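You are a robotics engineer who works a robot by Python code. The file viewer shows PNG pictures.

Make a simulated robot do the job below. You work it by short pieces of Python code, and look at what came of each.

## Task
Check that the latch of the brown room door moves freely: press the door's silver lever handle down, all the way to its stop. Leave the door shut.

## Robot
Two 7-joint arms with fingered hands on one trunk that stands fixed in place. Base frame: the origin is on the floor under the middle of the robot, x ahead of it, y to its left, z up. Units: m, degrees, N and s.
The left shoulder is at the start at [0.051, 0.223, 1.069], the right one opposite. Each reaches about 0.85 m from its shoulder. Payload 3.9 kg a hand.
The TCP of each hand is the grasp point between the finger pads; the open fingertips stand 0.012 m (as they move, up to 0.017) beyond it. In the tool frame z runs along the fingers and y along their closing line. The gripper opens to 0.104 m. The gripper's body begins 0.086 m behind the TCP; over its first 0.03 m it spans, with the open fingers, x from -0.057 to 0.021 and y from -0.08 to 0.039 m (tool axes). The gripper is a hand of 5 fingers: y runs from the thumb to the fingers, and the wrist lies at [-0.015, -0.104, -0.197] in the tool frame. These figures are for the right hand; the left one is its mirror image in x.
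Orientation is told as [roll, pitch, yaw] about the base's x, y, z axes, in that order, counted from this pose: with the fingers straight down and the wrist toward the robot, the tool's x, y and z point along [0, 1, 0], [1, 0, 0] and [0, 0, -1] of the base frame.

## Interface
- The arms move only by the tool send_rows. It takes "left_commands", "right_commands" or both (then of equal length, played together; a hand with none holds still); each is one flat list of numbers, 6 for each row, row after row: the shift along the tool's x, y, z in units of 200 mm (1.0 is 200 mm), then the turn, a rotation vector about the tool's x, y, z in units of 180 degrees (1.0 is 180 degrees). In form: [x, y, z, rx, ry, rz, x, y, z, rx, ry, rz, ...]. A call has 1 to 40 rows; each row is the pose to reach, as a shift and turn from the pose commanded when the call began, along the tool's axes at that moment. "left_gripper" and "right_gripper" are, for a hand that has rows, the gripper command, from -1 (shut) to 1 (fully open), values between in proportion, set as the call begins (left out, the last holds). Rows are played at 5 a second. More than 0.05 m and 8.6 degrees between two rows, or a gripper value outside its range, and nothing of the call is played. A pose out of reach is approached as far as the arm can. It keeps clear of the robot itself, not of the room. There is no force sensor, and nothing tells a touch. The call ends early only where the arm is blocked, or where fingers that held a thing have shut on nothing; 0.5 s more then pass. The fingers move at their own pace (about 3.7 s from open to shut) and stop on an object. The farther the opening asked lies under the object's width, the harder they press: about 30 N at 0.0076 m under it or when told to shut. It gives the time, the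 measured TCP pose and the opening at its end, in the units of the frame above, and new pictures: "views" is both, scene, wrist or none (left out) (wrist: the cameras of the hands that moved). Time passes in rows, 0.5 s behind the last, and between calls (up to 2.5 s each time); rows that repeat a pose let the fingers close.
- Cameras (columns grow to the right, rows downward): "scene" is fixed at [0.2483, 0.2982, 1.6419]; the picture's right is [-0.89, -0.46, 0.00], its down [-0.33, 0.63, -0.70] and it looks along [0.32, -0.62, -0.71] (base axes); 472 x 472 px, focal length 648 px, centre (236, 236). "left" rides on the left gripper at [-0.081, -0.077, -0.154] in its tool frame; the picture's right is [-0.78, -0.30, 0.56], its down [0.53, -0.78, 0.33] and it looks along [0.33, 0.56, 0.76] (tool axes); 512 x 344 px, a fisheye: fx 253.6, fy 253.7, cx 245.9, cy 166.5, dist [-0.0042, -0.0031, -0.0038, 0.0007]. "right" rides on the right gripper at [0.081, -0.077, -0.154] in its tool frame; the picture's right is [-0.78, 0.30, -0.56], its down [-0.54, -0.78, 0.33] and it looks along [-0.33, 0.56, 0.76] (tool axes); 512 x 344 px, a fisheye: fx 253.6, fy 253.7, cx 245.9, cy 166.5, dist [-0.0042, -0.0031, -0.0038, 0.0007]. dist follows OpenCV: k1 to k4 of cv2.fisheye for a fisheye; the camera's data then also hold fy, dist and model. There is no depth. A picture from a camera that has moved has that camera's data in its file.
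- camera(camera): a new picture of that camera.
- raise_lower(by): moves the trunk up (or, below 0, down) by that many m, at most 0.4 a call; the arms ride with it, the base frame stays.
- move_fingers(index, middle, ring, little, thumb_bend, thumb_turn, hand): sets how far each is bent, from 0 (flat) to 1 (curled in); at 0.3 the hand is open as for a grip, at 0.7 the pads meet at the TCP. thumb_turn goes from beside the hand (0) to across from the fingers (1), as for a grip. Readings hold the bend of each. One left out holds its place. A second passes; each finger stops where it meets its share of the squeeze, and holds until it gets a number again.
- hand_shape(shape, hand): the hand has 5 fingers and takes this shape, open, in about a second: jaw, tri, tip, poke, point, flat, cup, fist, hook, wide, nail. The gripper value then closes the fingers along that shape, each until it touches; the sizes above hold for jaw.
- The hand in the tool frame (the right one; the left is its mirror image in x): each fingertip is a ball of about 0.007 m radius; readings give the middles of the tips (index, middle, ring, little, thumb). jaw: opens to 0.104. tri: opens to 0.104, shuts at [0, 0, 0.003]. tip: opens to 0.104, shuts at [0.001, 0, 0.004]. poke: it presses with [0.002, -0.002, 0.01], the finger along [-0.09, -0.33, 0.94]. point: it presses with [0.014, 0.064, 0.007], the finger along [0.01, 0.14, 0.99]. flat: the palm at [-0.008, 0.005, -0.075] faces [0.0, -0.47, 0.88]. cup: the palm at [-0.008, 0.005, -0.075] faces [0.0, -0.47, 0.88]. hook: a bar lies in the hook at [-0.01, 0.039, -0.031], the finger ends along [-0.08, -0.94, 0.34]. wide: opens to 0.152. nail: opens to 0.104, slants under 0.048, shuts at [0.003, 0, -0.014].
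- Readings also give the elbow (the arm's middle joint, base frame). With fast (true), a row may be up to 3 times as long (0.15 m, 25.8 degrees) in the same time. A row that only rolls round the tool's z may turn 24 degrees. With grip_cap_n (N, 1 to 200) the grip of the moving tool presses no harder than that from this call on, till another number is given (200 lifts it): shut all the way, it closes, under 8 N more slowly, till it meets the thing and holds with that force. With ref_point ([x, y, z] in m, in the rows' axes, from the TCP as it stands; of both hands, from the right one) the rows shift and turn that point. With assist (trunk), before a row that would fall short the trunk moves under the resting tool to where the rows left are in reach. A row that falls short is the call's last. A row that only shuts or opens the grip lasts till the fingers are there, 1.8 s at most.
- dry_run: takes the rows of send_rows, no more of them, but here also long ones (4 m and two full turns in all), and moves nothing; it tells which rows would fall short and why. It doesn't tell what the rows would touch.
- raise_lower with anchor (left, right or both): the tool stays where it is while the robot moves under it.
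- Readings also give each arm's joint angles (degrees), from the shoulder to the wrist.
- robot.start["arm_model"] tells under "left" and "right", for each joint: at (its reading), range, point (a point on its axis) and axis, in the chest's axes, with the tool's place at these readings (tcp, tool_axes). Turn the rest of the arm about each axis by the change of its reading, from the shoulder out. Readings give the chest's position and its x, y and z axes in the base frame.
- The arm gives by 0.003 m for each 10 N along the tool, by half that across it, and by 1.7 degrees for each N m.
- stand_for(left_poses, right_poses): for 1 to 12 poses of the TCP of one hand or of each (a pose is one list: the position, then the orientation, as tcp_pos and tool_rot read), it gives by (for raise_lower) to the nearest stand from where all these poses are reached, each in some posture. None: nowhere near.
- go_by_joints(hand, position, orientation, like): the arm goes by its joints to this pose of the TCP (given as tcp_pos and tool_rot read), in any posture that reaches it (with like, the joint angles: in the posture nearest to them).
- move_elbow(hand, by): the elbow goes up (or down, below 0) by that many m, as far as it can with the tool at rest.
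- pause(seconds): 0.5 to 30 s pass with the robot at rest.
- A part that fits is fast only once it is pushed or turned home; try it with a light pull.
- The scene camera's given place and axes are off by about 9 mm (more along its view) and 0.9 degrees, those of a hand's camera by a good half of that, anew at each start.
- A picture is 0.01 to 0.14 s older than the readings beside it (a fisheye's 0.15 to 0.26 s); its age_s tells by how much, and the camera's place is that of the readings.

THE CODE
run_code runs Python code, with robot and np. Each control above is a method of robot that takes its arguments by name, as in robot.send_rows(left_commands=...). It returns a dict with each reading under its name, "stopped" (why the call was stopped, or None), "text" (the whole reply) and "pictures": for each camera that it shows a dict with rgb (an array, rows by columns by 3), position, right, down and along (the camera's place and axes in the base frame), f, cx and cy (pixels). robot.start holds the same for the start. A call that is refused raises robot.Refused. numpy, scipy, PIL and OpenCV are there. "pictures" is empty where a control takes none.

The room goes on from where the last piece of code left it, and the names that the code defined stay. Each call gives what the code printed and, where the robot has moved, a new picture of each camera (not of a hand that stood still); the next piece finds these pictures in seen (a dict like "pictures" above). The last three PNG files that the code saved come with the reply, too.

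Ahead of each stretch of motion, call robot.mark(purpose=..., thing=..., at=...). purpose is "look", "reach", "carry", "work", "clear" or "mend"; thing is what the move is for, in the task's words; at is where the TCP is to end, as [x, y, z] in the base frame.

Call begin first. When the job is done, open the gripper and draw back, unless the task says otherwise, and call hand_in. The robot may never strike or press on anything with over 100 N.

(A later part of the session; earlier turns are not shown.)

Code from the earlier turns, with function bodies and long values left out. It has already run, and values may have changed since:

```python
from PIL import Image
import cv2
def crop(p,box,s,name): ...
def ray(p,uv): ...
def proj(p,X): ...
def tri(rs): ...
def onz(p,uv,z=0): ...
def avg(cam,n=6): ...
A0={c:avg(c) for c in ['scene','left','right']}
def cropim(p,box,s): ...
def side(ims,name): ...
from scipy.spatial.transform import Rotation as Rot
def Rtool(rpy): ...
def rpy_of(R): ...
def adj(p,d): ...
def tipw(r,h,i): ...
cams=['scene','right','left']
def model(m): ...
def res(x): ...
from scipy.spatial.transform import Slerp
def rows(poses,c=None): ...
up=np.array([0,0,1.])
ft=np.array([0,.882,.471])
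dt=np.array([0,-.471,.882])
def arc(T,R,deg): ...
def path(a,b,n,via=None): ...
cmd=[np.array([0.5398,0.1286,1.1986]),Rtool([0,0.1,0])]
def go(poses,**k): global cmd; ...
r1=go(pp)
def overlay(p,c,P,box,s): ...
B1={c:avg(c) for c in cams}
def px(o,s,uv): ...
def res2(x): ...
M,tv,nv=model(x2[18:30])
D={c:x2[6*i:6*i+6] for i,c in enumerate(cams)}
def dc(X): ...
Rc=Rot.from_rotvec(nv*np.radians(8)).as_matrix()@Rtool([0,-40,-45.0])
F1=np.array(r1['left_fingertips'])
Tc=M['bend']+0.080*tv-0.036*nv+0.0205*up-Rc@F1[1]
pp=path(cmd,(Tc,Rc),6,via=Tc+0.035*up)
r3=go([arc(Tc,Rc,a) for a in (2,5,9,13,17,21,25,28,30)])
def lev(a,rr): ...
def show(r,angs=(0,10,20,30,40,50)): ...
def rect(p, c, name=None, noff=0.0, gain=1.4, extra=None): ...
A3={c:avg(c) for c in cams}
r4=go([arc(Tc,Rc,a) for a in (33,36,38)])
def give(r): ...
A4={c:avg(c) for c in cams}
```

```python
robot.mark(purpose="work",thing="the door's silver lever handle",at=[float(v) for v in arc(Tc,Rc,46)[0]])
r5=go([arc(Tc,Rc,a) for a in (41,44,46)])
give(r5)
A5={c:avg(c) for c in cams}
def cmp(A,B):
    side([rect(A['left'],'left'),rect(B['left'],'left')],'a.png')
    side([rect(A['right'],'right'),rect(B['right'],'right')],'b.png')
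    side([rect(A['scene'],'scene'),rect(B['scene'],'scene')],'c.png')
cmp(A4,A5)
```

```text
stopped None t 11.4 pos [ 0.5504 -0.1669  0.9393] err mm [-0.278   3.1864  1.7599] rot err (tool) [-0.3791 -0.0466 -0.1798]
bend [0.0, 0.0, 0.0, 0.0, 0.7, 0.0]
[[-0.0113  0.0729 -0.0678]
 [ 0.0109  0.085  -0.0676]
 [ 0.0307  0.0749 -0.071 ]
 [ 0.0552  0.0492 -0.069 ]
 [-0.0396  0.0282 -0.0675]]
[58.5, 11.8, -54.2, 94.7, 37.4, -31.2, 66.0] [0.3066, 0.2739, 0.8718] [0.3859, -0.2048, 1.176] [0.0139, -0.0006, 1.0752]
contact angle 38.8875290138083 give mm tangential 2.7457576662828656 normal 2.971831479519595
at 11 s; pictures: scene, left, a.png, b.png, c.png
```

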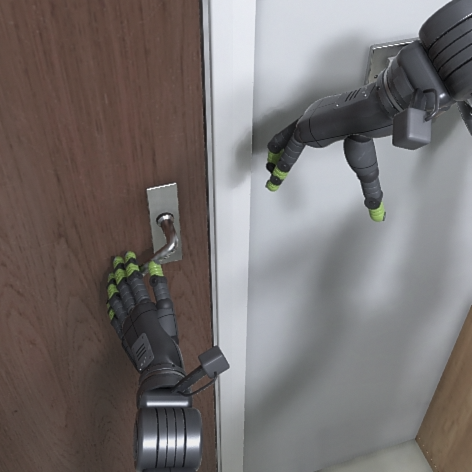

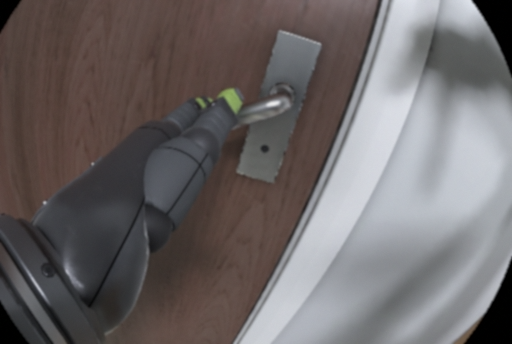

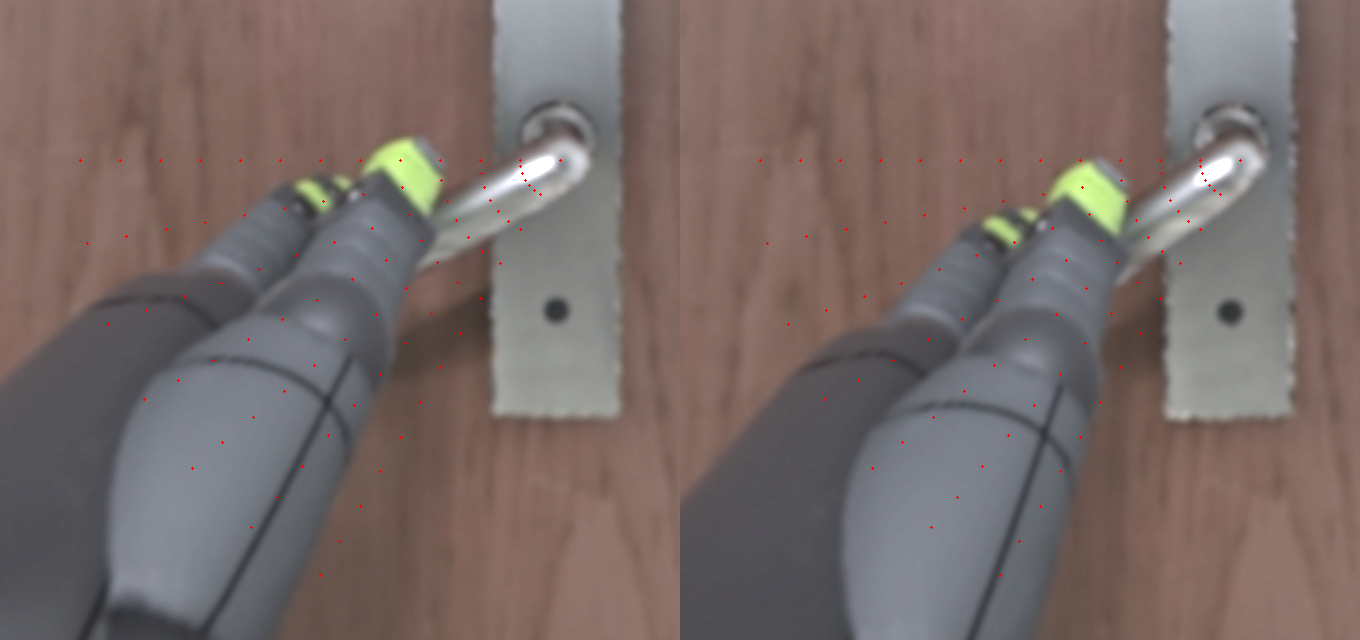

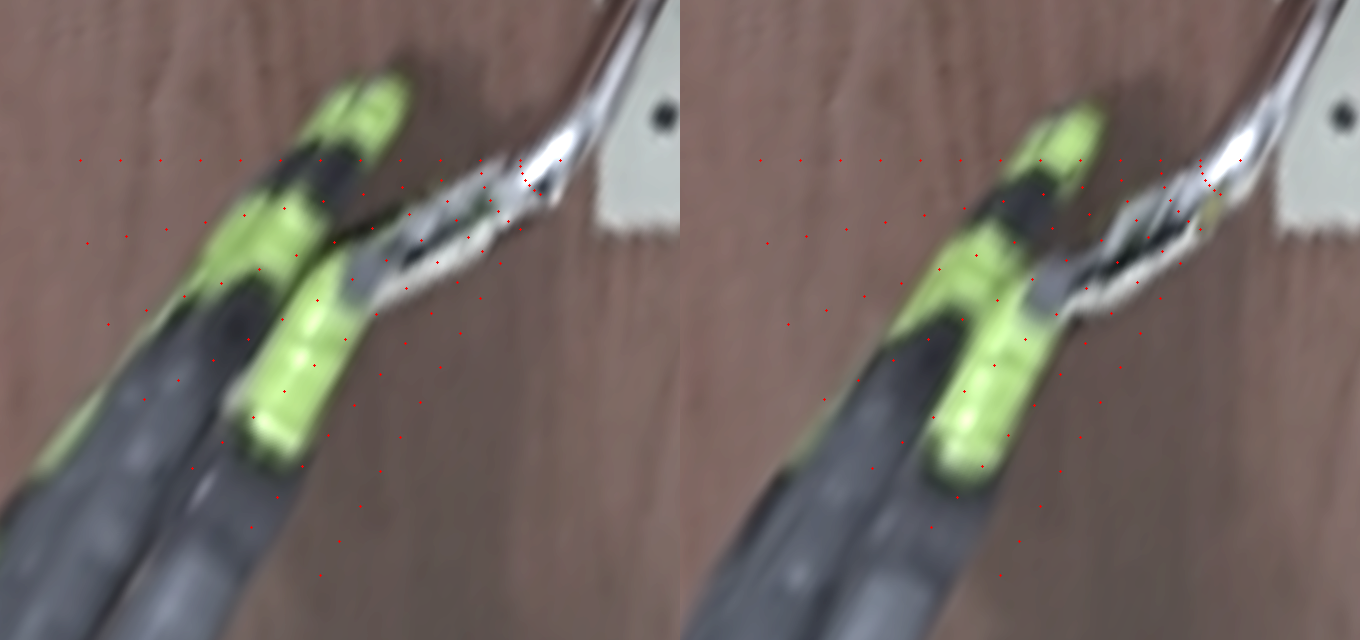

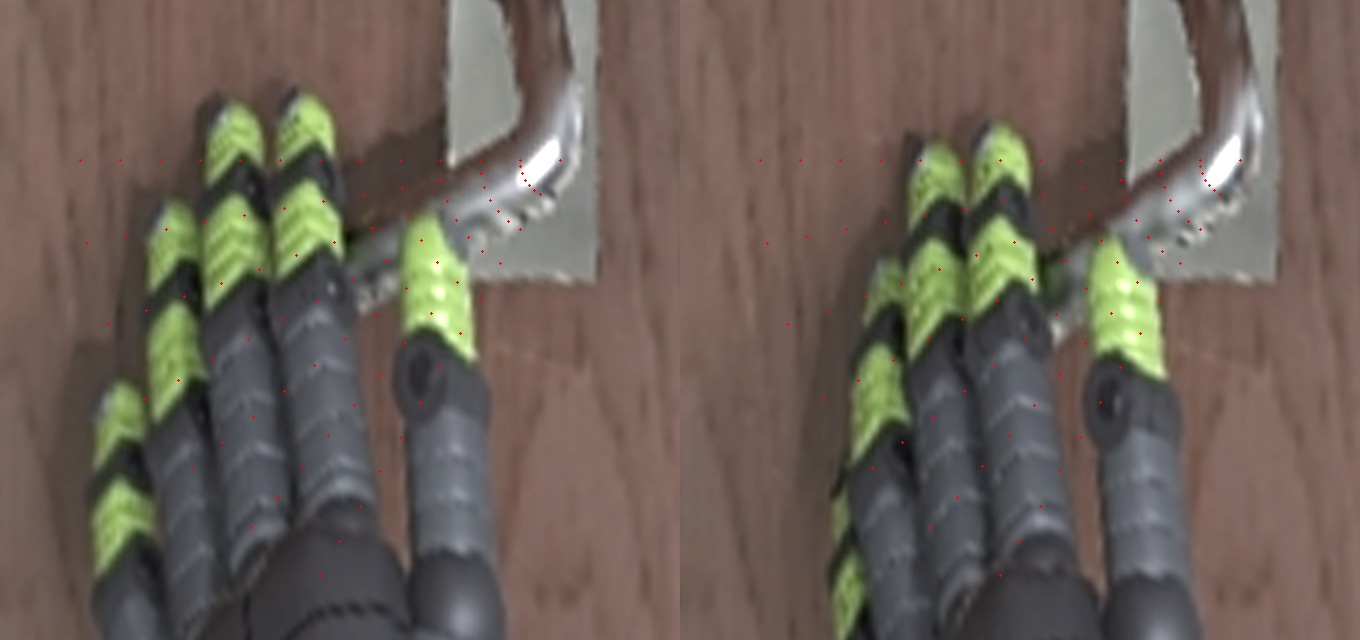

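```python
robot.mark(purpose="work",thing="the door's silver lever handle",at=[float(v) for v in arc(Tc,Rc,54)[0]])
r6=go([arc(Tc,Rc,a) for a in (49,52,54)])
give(r6)
A6={c:avg(c) for c in cams}
cmp(A5,A6)
```

```text
stopped None t 12.6 pos [ 0.5466 -0.1716  0.9434] err mm [4.0879 6.6415 4.5888] rot err (tool) [-1.4145  0.5862  0.4608]
bend [0.0, 0.0, 0.0, 0.0, 0.7, 0.0]
[[-0.0115  0.0723 -0.0666]
 [ 0.0099  0.0848 -0.0673]
 [ 0.0309  0.0756 -0.0749]
 [ 0.0549  0.0486 -0.0676]
 [-0.0396  0.0282 -0.0675]]
[55.2, 9.9, -51.5, 95.0, 36.9, -30.7, 69.4] [0.2967, 0.2637, 0.8569] [0.3862, -0.2035, 1.1751] [0.0147, 0.0003, 1.0731]
contact angle 42.3593050919003 give mm tangential 9.821544723478084 normal 3.6173217169593572
at 13 s; pictures: scene, left, a.png, b.png, c.png
```

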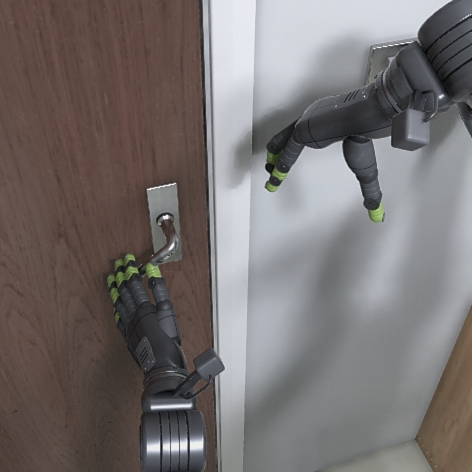

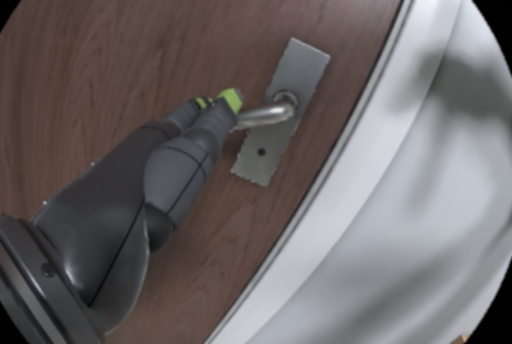

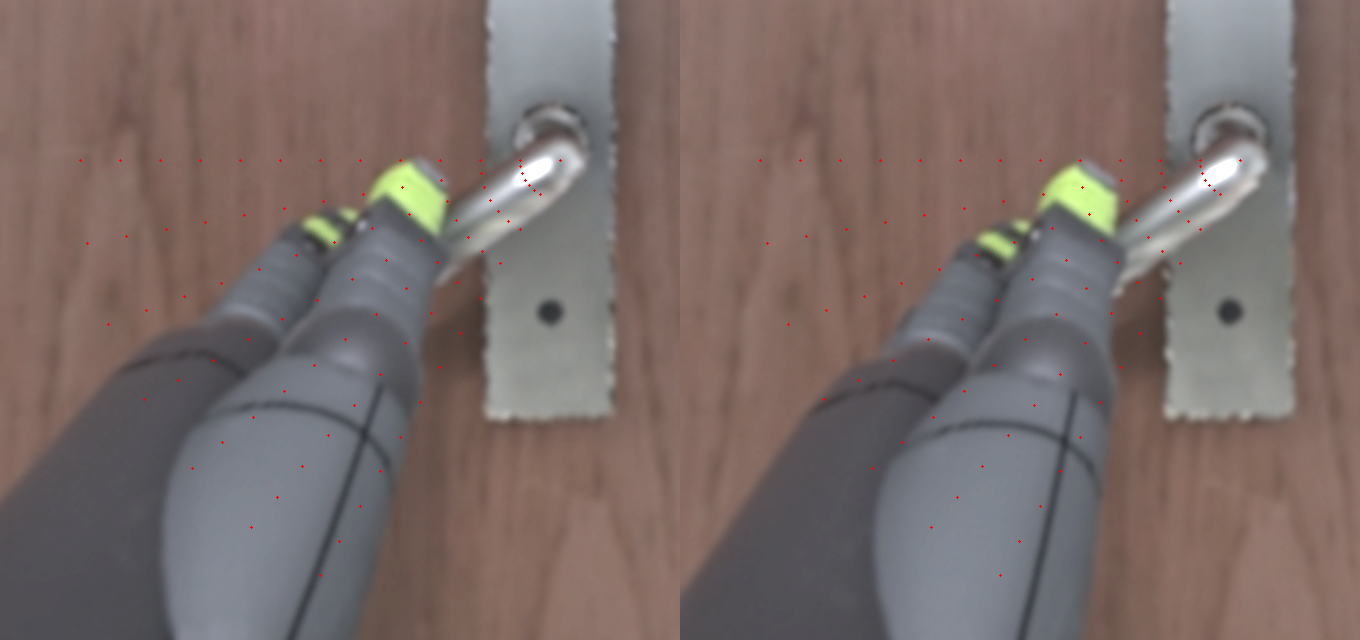

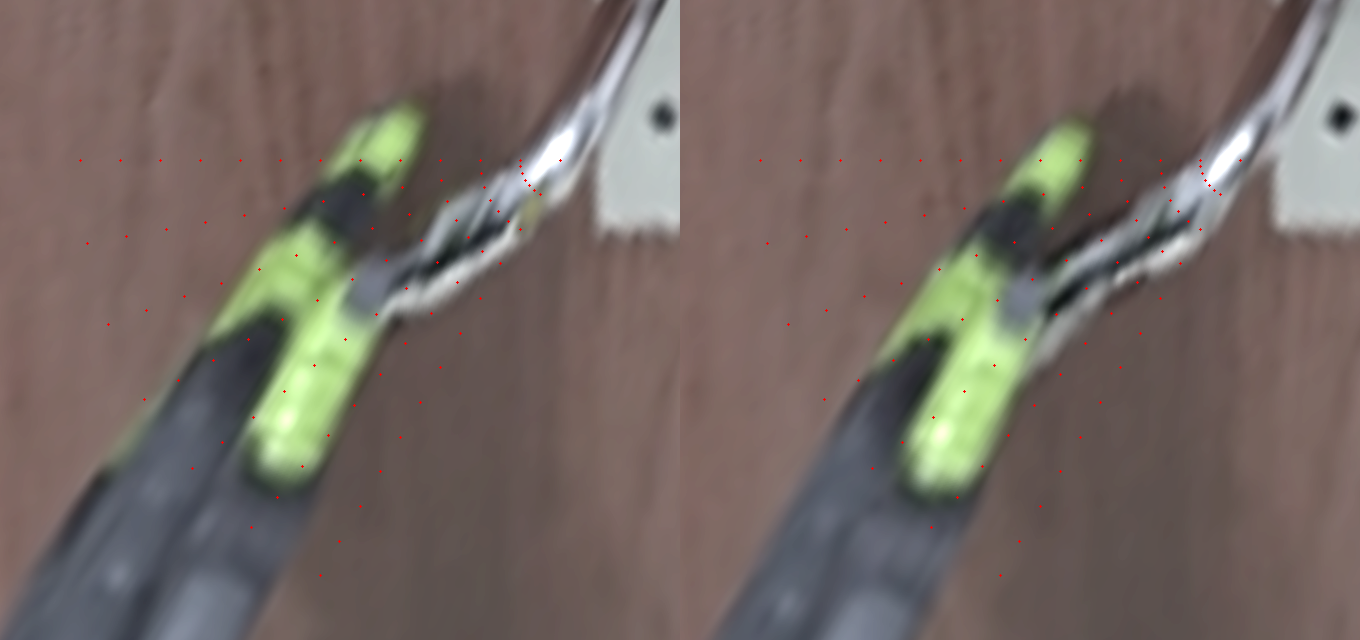

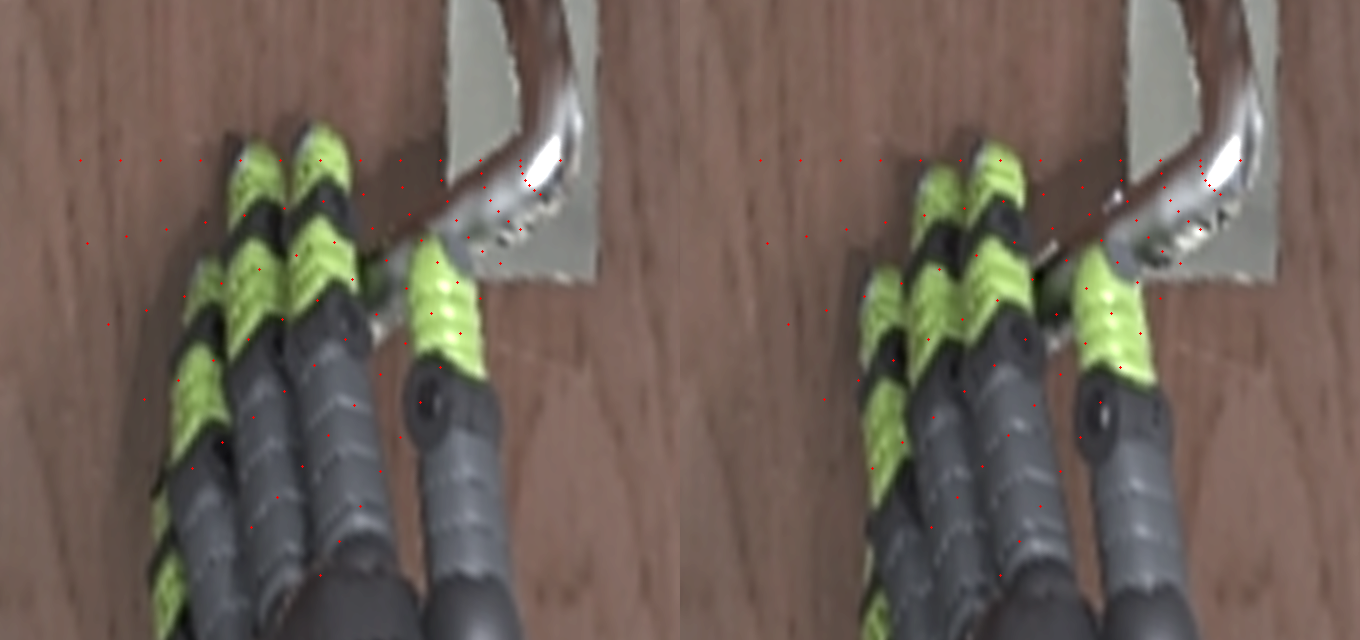

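```python
Te=Tc+0.07*up+0.14*nv+0.02*tv
pp=[arc(Tc,Rc,a) for a in (51,46,40,34,28,22,16,10,5,0)]
Re=Rtool([0,-36,-42])
sl=Slerp([0,1],Rot.from_matrix([Rc,Re])); c1=Tc+0.04*up; c2=Tc+0.06*up+0.02*nv
for s in (.08,.18,.3,.43,.56,.68,.79,.88,.95,1):
    pp.append(((1-s)**3*Tc+3*s*(1-s)**2*c1+3*s*s*(1-s)*c2+s**3*Te,sl(s).as_matrix()))
d=robot.dry_run(left_commands=rows(pp))['text']; print(d)
if d.startswith('every row'):
    robot.mark(purpose="clear",thing="the door's silver lever handle",at=[float(v) for v in Te])
    r7=go(pp)
    A7={c:avg(c) for c in cams}
    side([rect(B1['left'],'left'),rect(A7['left'],'left')],'a.png')
    side([rect(A0['right'],'right'),rect(A7['right'],'right')],'b.png')
    side([cropim(A0['scene'],(120,165,240,285),6),cropim(A7['scene'],(120,165,240,285),6)],'c.png')
    g=lambda A:cv2.cvtColor(A['scene']['rgb'],cv2.COLOR_RGB2GRAY).astype(np.float32)[175:275,146:200]
    print('plate shift px',cv2.phaseCorrelate(g(A0),g(A7)))
```

```text
every row is in reach
left fingertips at the last pose, as now bent (base frame): [[0.547, -0.064, 1.108], [0.57, -0.055, 1.11], [0.577, -0.034, 1.116], [0.574, 0.002, 1.105], [0.495, -0.055, 1.102]]
stopped None t 17.2 pos [ 0.5095 -0.0125  1.032 ] err mm [0.558  1.4083 1.4568] rot err (tool) [-0.0001  0.0412  0.0809]
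bend [0.0, 0.0, 0.01, 0.0, 0.7, 0.0]
[[-0.0104  0.0733 -0.0668]
 [ 0.0106  0.085  -0.0669]
 [ 0.0324  0.0742 -0.0677]
 [ 0.055   0.0502 -0.0679]
 [-0.0396  0.0282 -0.0675]]
[84.4, 37.5, -61.9, 123.3, 41.9, -56.4, 47.2] [0.3163, 0.4075, 1.0121] [0.3858, -0.2056, 1.1744] [0.0137, -0.0013, 1.0758]
plate shift px ((-0.01070823867913262, -0.0018295089529161146), 1.0001582092709012)
at 17 s; pictures: scene, left, a.png, b.png, c.png
```

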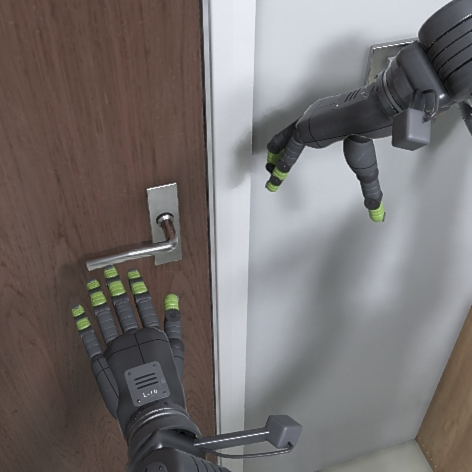

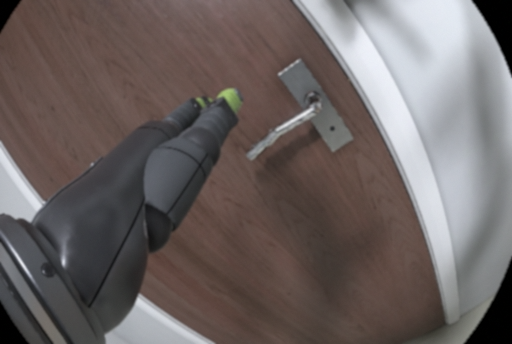

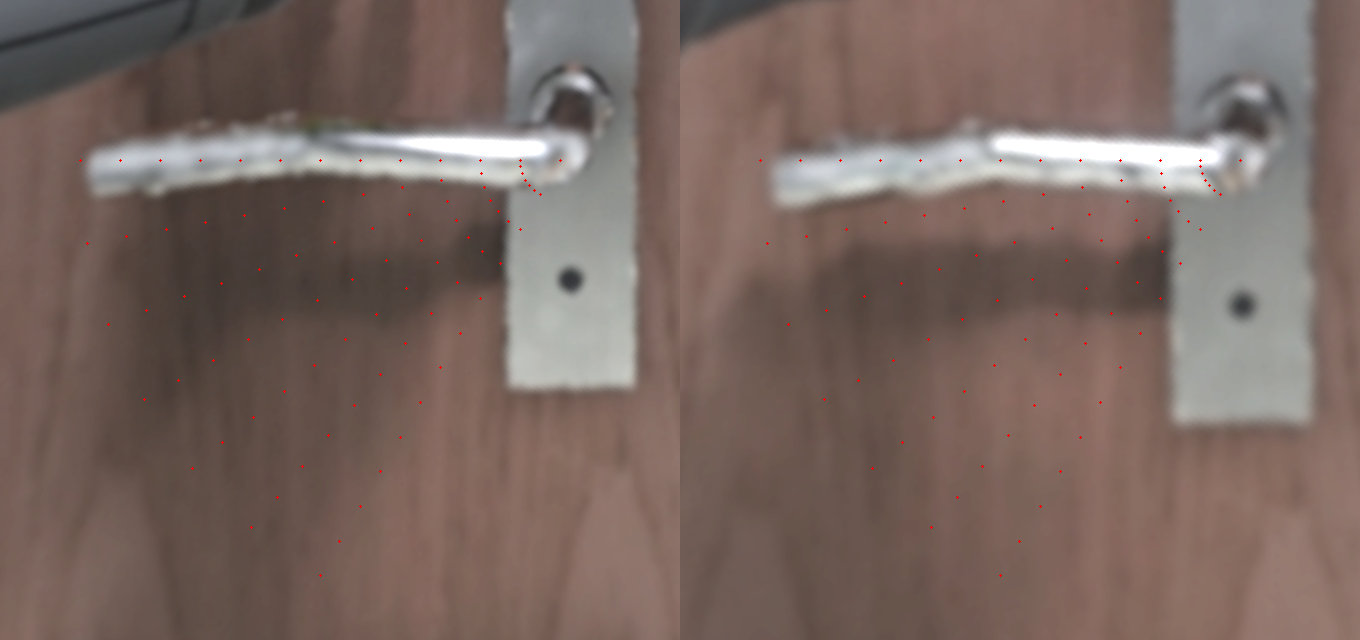

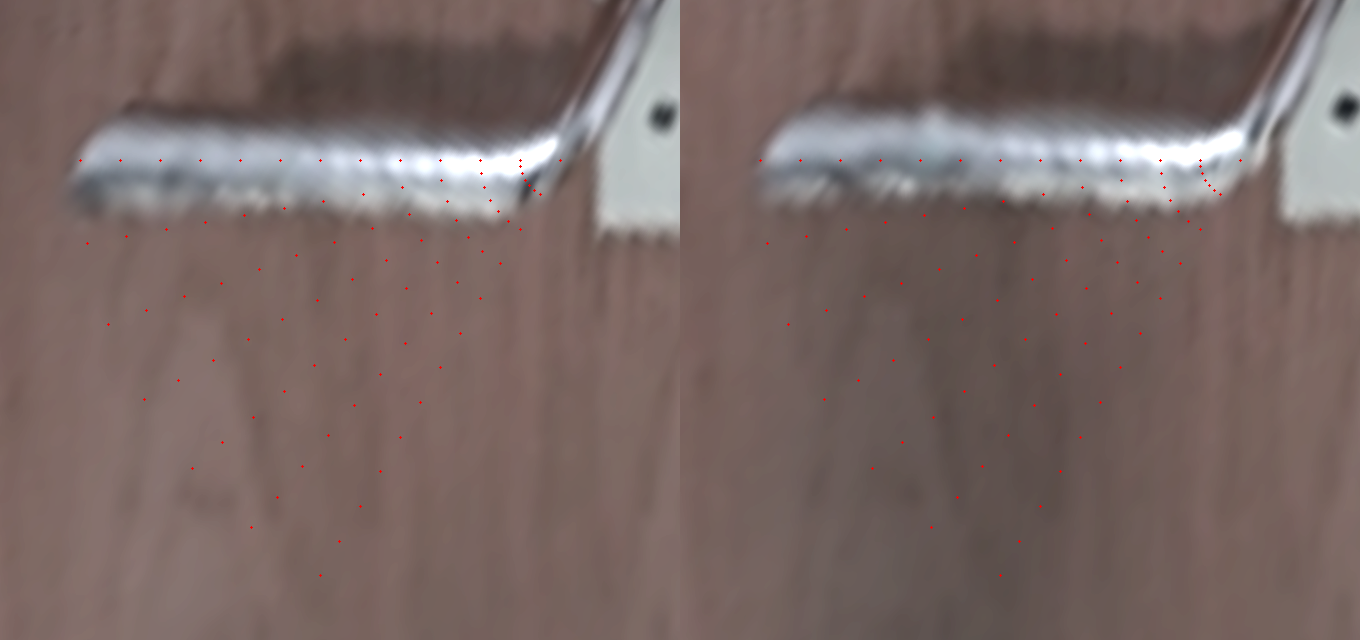

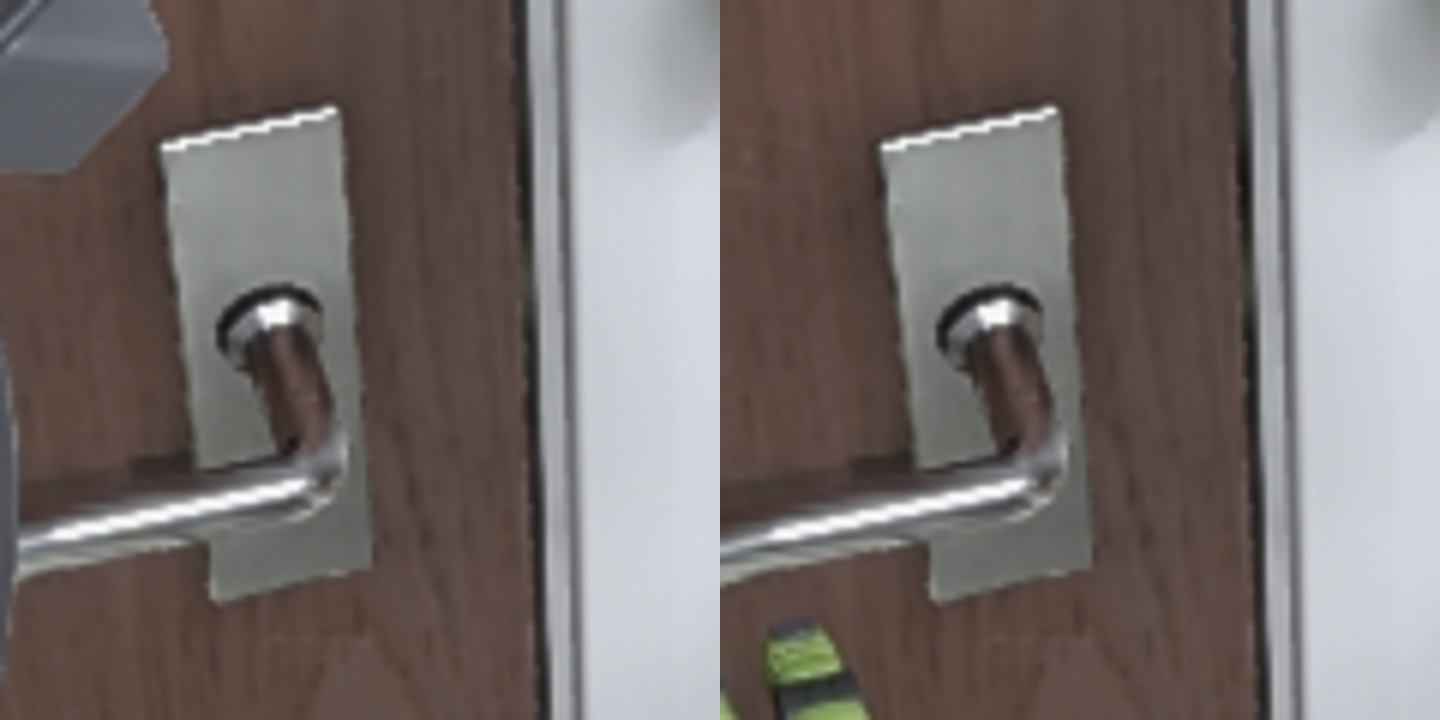

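Request:
hand_in()

```text
Handed in.
```

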